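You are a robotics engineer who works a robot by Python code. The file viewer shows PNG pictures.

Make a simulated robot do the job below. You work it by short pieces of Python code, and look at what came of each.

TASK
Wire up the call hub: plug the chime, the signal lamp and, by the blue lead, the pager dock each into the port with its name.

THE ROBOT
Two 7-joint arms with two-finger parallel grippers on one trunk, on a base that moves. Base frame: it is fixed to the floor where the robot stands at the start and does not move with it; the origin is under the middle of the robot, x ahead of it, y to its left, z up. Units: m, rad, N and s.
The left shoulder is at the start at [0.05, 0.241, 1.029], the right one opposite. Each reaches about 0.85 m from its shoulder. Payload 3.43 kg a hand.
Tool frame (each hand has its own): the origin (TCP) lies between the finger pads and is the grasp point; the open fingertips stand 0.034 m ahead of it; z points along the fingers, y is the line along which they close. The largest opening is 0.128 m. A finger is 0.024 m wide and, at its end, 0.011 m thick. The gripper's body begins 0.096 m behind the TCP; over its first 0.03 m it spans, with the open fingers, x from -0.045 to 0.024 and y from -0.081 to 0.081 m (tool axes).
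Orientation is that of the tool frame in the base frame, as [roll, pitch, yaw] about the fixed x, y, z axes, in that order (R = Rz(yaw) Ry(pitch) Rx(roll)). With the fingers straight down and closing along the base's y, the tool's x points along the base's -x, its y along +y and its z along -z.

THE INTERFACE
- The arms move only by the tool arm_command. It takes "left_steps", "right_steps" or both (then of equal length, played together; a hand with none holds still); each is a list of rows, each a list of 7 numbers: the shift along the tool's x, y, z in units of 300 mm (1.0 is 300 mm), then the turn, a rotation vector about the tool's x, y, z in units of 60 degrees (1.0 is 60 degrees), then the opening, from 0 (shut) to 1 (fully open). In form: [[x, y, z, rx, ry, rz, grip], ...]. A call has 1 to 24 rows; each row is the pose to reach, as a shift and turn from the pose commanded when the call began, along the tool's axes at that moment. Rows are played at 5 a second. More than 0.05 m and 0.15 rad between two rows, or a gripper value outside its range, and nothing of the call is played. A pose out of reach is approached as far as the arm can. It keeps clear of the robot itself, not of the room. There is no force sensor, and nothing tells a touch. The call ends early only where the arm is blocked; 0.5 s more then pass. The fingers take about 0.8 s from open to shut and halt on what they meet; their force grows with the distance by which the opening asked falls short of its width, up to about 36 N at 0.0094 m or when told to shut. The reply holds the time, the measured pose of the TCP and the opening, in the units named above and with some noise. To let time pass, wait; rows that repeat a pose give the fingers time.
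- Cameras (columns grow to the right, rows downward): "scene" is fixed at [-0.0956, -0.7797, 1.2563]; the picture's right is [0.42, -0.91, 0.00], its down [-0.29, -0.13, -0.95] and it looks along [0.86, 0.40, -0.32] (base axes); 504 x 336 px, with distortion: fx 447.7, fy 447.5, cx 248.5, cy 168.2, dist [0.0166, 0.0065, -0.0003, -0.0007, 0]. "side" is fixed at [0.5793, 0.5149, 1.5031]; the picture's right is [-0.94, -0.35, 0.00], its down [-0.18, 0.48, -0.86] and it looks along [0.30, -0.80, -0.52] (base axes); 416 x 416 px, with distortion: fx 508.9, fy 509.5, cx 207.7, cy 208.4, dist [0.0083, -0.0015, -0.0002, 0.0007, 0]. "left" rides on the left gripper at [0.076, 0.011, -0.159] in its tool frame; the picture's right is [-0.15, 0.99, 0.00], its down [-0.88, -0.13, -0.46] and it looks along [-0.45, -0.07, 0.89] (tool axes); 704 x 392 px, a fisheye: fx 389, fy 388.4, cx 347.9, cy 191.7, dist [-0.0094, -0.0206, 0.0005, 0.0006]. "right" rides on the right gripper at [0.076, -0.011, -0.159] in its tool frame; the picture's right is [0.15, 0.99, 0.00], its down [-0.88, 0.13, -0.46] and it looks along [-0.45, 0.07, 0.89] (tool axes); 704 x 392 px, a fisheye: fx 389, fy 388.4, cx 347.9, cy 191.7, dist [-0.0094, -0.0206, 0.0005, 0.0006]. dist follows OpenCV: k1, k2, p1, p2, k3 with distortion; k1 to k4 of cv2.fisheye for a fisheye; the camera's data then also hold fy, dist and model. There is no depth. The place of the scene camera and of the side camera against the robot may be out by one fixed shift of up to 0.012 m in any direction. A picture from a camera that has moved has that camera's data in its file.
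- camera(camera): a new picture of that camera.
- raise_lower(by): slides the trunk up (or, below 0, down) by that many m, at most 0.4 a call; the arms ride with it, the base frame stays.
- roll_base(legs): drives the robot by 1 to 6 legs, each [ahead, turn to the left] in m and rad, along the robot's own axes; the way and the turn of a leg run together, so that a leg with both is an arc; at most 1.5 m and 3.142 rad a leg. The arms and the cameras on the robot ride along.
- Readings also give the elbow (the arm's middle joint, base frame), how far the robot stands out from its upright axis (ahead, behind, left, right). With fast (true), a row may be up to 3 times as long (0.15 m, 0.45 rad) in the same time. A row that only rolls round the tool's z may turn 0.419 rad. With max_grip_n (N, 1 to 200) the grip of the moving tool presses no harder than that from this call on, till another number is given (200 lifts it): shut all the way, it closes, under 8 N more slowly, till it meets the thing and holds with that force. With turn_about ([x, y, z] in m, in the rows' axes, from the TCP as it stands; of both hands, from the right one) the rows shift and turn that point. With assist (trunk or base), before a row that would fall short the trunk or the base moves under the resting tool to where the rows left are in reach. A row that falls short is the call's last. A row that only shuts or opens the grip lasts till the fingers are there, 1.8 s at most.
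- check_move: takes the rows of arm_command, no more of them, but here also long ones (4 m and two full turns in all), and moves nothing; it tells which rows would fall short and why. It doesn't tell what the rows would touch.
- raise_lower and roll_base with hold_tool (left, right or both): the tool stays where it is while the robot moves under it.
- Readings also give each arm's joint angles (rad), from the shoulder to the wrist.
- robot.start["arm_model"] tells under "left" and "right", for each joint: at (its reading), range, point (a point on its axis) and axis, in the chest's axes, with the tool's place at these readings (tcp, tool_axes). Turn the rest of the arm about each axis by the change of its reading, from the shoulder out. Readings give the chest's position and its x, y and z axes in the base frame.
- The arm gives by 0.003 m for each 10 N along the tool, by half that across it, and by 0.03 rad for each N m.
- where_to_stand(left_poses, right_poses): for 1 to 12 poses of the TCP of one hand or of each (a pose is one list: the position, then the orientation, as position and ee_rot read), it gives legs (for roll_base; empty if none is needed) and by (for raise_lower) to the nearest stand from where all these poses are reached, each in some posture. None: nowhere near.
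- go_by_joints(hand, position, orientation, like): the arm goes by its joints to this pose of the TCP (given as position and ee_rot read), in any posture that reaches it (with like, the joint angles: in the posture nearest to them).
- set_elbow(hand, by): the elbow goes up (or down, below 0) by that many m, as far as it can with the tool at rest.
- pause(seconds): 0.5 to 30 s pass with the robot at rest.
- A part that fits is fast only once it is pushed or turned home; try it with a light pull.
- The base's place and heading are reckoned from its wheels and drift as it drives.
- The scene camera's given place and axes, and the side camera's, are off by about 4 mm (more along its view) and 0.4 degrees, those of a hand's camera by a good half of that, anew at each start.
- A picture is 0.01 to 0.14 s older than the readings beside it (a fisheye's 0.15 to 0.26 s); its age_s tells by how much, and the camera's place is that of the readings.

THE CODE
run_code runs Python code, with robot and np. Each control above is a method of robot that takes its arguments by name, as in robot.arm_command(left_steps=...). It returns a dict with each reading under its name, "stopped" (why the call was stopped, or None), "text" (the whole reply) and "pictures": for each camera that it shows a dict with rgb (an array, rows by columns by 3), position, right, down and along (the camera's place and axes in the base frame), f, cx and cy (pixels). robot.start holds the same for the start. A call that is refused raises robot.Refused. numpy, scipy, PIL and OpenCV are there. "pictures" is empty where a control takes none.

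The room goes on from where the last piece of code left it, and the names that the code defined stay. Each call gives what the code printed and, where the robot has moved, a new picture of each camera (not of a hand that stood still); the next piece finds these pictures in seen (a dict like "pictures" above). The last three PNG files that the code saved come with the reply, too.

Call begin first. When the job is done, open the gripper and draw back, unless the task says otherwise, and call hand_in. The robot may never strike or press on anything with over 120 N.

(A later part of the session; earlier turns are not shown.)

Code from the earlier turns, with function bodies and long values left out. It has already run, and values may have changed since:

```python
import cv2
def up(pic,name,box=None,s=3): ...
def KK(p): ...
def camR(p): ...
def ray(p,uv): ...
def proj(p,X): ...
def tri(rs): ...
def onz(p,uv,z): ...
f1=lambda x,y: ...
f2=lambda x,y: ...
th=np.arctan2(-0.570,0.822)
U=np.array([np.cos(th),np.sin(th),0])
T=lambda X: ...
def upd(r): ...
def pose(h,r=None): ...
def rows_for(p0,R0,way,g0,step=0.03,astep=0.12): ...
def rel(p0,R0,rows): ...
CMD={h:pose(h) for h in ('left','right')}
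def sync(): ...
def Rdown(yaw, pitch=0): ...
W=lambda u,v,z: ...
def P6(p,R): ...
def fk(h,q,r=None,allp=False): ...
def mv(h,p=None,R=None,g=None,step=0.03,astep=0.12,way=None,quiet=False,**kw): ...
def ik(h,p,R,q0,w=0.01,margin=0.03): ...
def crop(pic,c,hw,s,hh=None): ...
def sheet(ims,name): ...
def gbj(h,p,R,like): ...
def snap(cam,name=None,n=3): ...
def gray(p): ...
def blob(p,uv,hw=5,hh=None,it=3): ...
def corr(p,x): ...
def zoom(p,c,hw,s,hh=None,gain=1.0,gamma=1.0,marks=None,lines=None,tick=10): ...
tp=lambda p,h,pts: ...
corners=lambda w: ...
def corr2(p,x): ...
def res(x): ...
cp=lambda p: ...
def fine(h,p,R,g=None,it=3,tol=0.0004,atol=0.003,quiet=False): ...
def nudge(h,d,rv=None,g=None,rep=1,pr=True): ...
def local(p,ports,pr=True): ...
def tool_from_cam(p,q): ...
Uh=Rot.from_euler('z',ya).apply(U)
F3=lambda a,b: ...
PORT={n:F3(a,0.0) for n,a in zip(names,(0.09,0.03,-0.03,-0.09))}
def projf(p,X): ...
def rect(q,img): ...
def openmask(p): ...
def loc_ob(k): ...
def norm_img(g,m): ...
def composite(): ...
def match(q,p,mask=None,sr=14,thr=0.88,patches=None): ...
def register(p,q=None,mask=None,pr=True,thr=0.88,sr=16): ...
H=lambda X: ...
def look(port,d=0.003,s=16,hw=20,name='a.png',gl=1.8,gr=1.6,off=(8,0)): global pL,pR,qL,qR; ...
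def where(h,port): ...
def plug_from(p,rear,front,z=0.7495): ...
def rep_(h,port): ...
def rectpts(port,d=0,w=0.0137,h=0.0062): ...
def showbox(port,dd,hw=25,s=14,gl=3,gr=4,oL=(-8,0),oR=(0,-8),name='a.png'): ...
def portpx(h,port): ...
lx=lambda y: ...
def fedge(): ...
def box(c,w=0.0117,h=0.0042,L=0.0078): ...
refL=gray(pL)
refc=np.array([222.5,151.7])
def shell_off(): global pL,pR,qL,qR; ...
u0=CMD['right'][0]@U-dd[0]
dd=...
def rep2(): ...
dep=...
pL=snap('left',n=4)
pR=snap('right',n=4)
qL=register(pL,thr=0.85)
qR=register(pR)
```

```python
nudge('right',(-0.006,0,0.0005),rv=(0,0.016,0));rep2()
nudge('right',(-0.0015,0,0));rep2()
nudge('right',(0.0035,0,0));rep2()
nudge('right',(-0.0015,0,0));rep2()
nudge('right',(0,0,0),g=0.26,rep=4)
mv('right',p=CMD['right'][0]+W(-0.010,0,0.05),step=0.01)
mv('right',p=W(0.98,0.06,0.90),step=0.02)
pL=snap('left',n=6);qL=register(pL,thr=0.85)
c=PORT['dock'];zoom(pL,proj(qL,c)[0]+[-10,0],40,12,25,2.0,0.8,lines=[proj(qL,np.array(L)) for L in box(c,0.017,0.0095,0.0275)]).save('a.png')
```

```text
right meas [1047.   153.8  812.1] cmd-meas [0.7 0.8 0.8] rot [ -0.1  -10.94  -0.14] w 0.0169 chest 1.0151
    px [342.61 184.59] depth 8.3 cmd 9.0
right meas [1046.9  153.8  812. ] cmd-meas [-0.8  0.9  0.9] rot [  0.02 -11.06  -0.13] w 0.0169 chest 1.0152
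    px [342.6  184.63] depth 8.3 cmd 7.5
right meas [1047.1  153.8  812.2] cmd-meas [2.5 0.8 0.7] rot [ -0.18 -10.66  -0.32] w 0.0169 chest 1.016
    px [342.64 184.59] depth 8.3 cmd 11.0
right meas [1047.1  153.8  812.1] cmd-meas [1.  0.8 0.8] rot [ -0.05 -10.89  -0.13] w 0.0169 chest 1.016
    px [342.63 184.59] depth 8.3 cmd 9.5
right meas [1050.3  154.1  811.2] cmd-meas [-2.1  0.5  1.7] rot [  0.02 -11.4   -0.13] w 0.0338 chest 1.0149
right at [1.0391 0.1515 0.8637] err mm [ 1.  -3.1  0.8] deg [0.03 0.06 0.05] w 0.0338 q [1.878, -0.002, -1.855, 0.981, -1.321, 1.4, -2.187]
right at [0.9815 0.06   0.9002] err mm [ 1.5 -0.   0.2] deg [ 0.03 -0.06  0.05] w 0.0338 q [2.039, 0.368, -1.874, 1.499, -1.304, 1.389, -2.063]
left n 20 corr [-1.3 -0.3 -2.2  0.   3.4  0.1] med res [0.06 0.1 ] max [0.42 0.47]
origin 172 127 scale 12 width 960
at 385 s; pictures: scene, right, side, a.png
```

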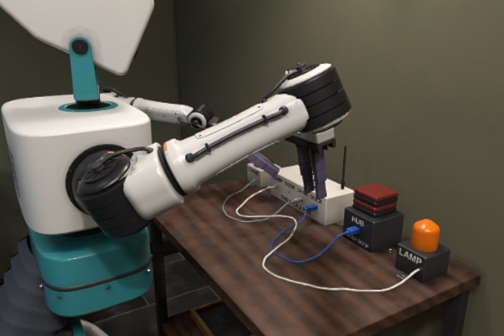

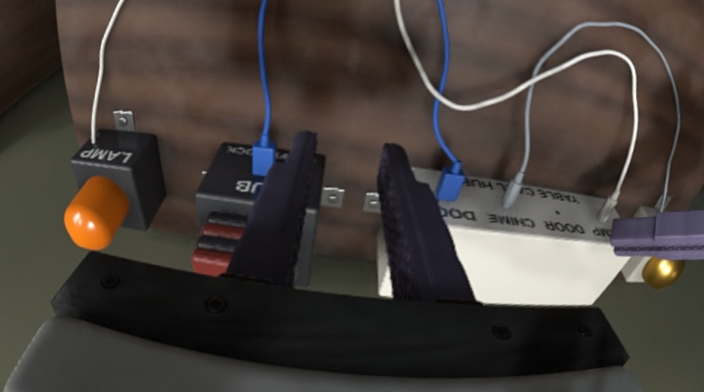

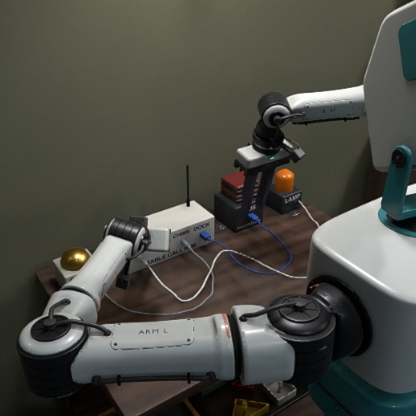

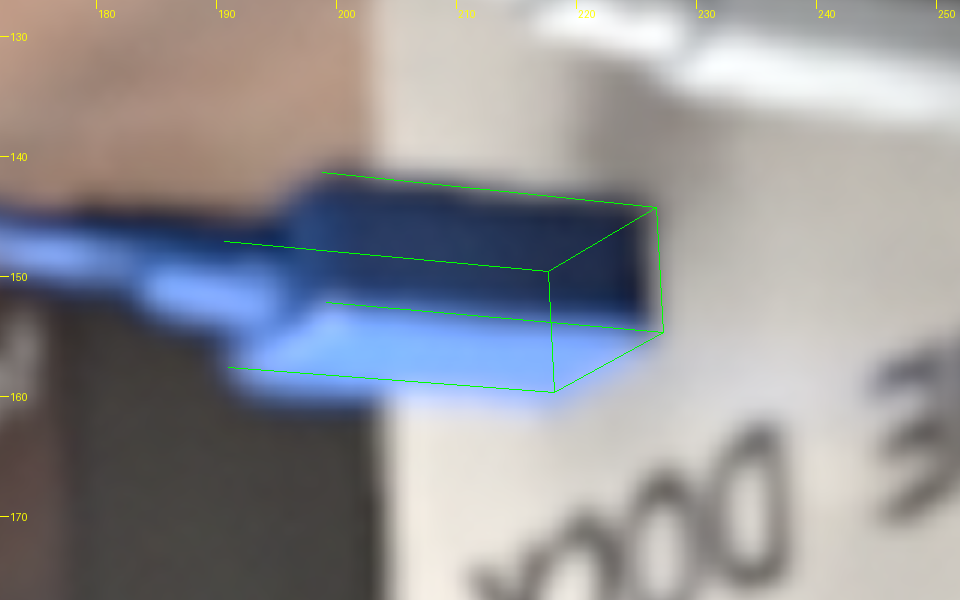

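```python
mv('left',p=W(0.98,0.36,0.91),R=Rdown(th-0.5,0.7),step=0.02)
mv('left',p=W(0.88,0.44,0.96),R=Rdown(th,0.1),g=1.0)
robot.pause(seconds=5)
ims=[]
for v,ports in ((0.0,['hub']),(0.18,['dock','chime'])):
    mv('right',p=W(1.03,v,0.90),R=Rdown(th,0.15),g=1.0,step=0.02)
    p=snap('right',n=4);q=register(p,thr=0.8)
    for n in ports+(['lamp'] if v>0.1 else []):
        dims=(0.017,0.0095,0.0275) if n in('hub','dock') else (0.0105,0.0105,0.028)
        ims.append(zoom(p,proj(q,PORT[n]-Uh*0.012)[0],22,8,32,1.8,0.8,lines=[proj(q,np.array(L)) for L in box(PORT[n],*dims)]))
sheet(ims,'a.png')
mv('right',p=W(0.92,0.05,0.96),R=Rdown(th,0.1))
mv('right',p=W(0.84,-0.22,0.97),R=Rdown(th,0.1))
mv('left',p=W(0.84,0.50,0.97))
```

```text
left at [0.978  0.3606 0.9095] err mm [-2.   0.6 -0.5] deg [-0.05 -0.04  0.53] w 0.0071 q [1.74, 1.124, -1.529, 2.033, -1.724, 1.075, -2.658]
left at [0.8782 0.441  0.957 ] err mm [-1.8  1.  -3. ] deg [-0.03 -0.34  0.09] w 0.1275 q [1.988, 1.047, -1.525, 1.852, -1.325, 1.826, -2.304]
right at [1.0298 0.0023 0.9011] err mm [-0.2  2.3  1.1] deg [ 0.15 -0.06  0.01] w 0.1279 q [1.976, 0.407, -1.873, 1.265, -1.285, 1.456, -2.328]
right n 13 corr [ 0.1 -1.2 -0.2 -5.   2.2  1.5] med res [0.07 0.1 ] max [0.13 0.17]
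origin 320 91 scale 8 width 352
right at [1.0326 0.1798 0.8967] err mm [ 2.6 -0.2 -3.3] deg [-0.09  0.06 -0.14] w 0.1279 q [1.906, -0.127, -1.834, 0.784, -1.237, 1.506, -2.258]
right n 25 corr [-0.4  0.   1.  -3.   2.3  1.8] med res [0.08 0.09] max [0.35 0.26]
origin 289 87 scale 8 width 352
origin 369 99 scale 8 width 352
origin 509 124 scale 8 width 352
right at [0.9211 0.0493 0.9563] err mm [ 1.1 -0.7 -3.7] deg [-0.09 -0.06  0.15] w 0.1279 q [2.145, 0.436, -1.785, 1.59, -1.147, 1.564, -2.033]
right at [ 0.8424 -0.2217  0.9686] err mm [ 2.4 -1.7 -1.4] deg [-0.09 -0.06  0.15] w 0.1279 q [2.323, 1.248, -1.827, 1.901, -1.258, 1.848, -2.47]
left at [0.842  0.5016 0.9663] err mm [ 2.   1.6 -3.7] deg [-0.03 -0.17  0.04] w 0.1275 q [2.059, 1.236, -1.527, 1.902, -1.306, 1.909, -2.431]
at 403 s; pictures: scene, right, left, side, a.png
```

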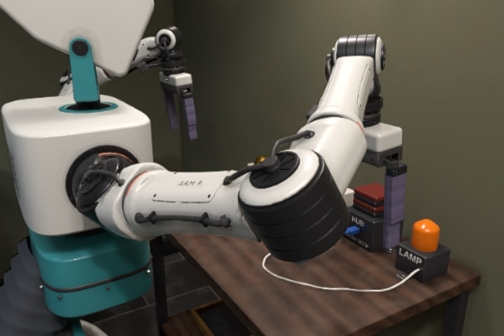

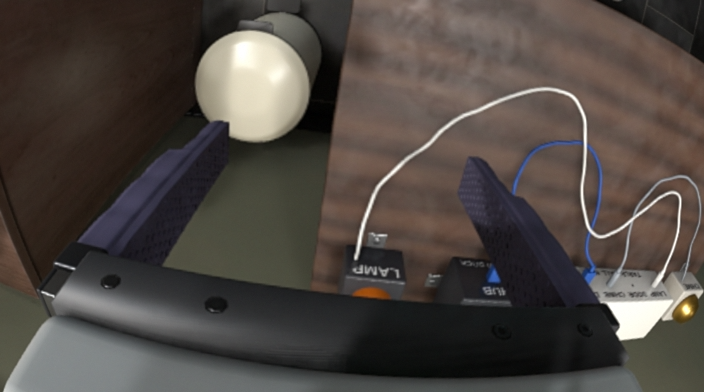

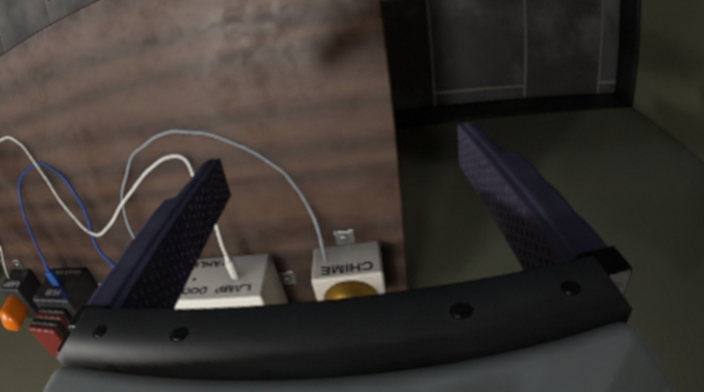

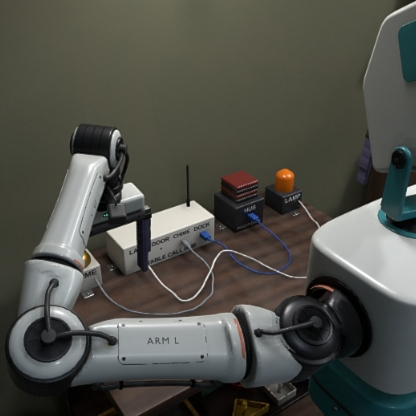

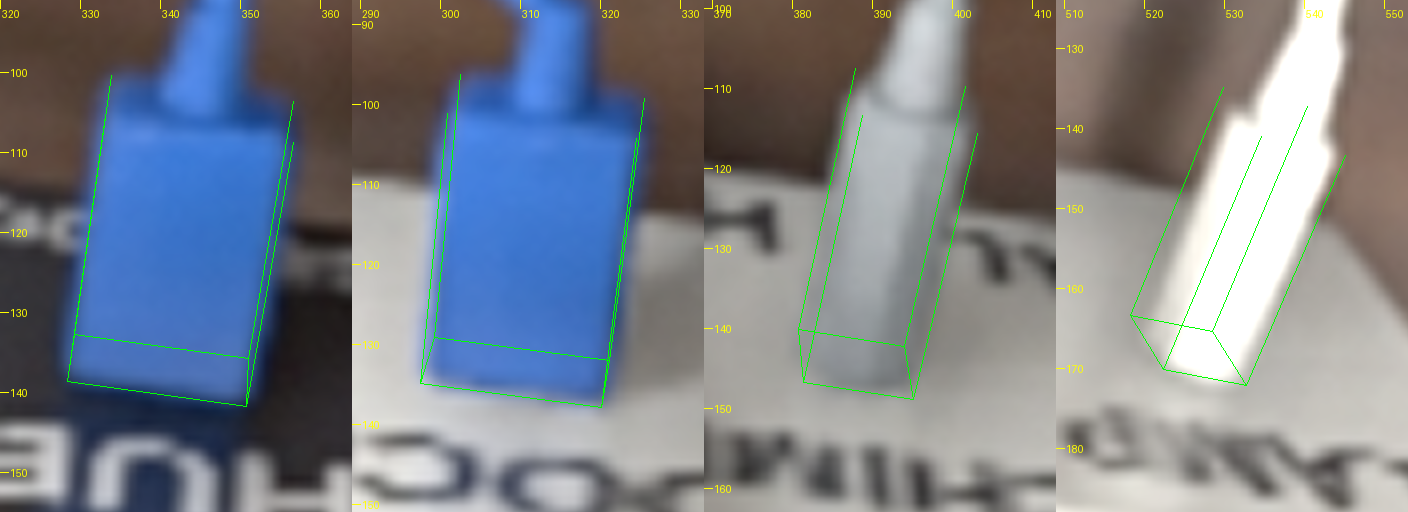

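Request:
hand_in()

```text
Handed in.
```

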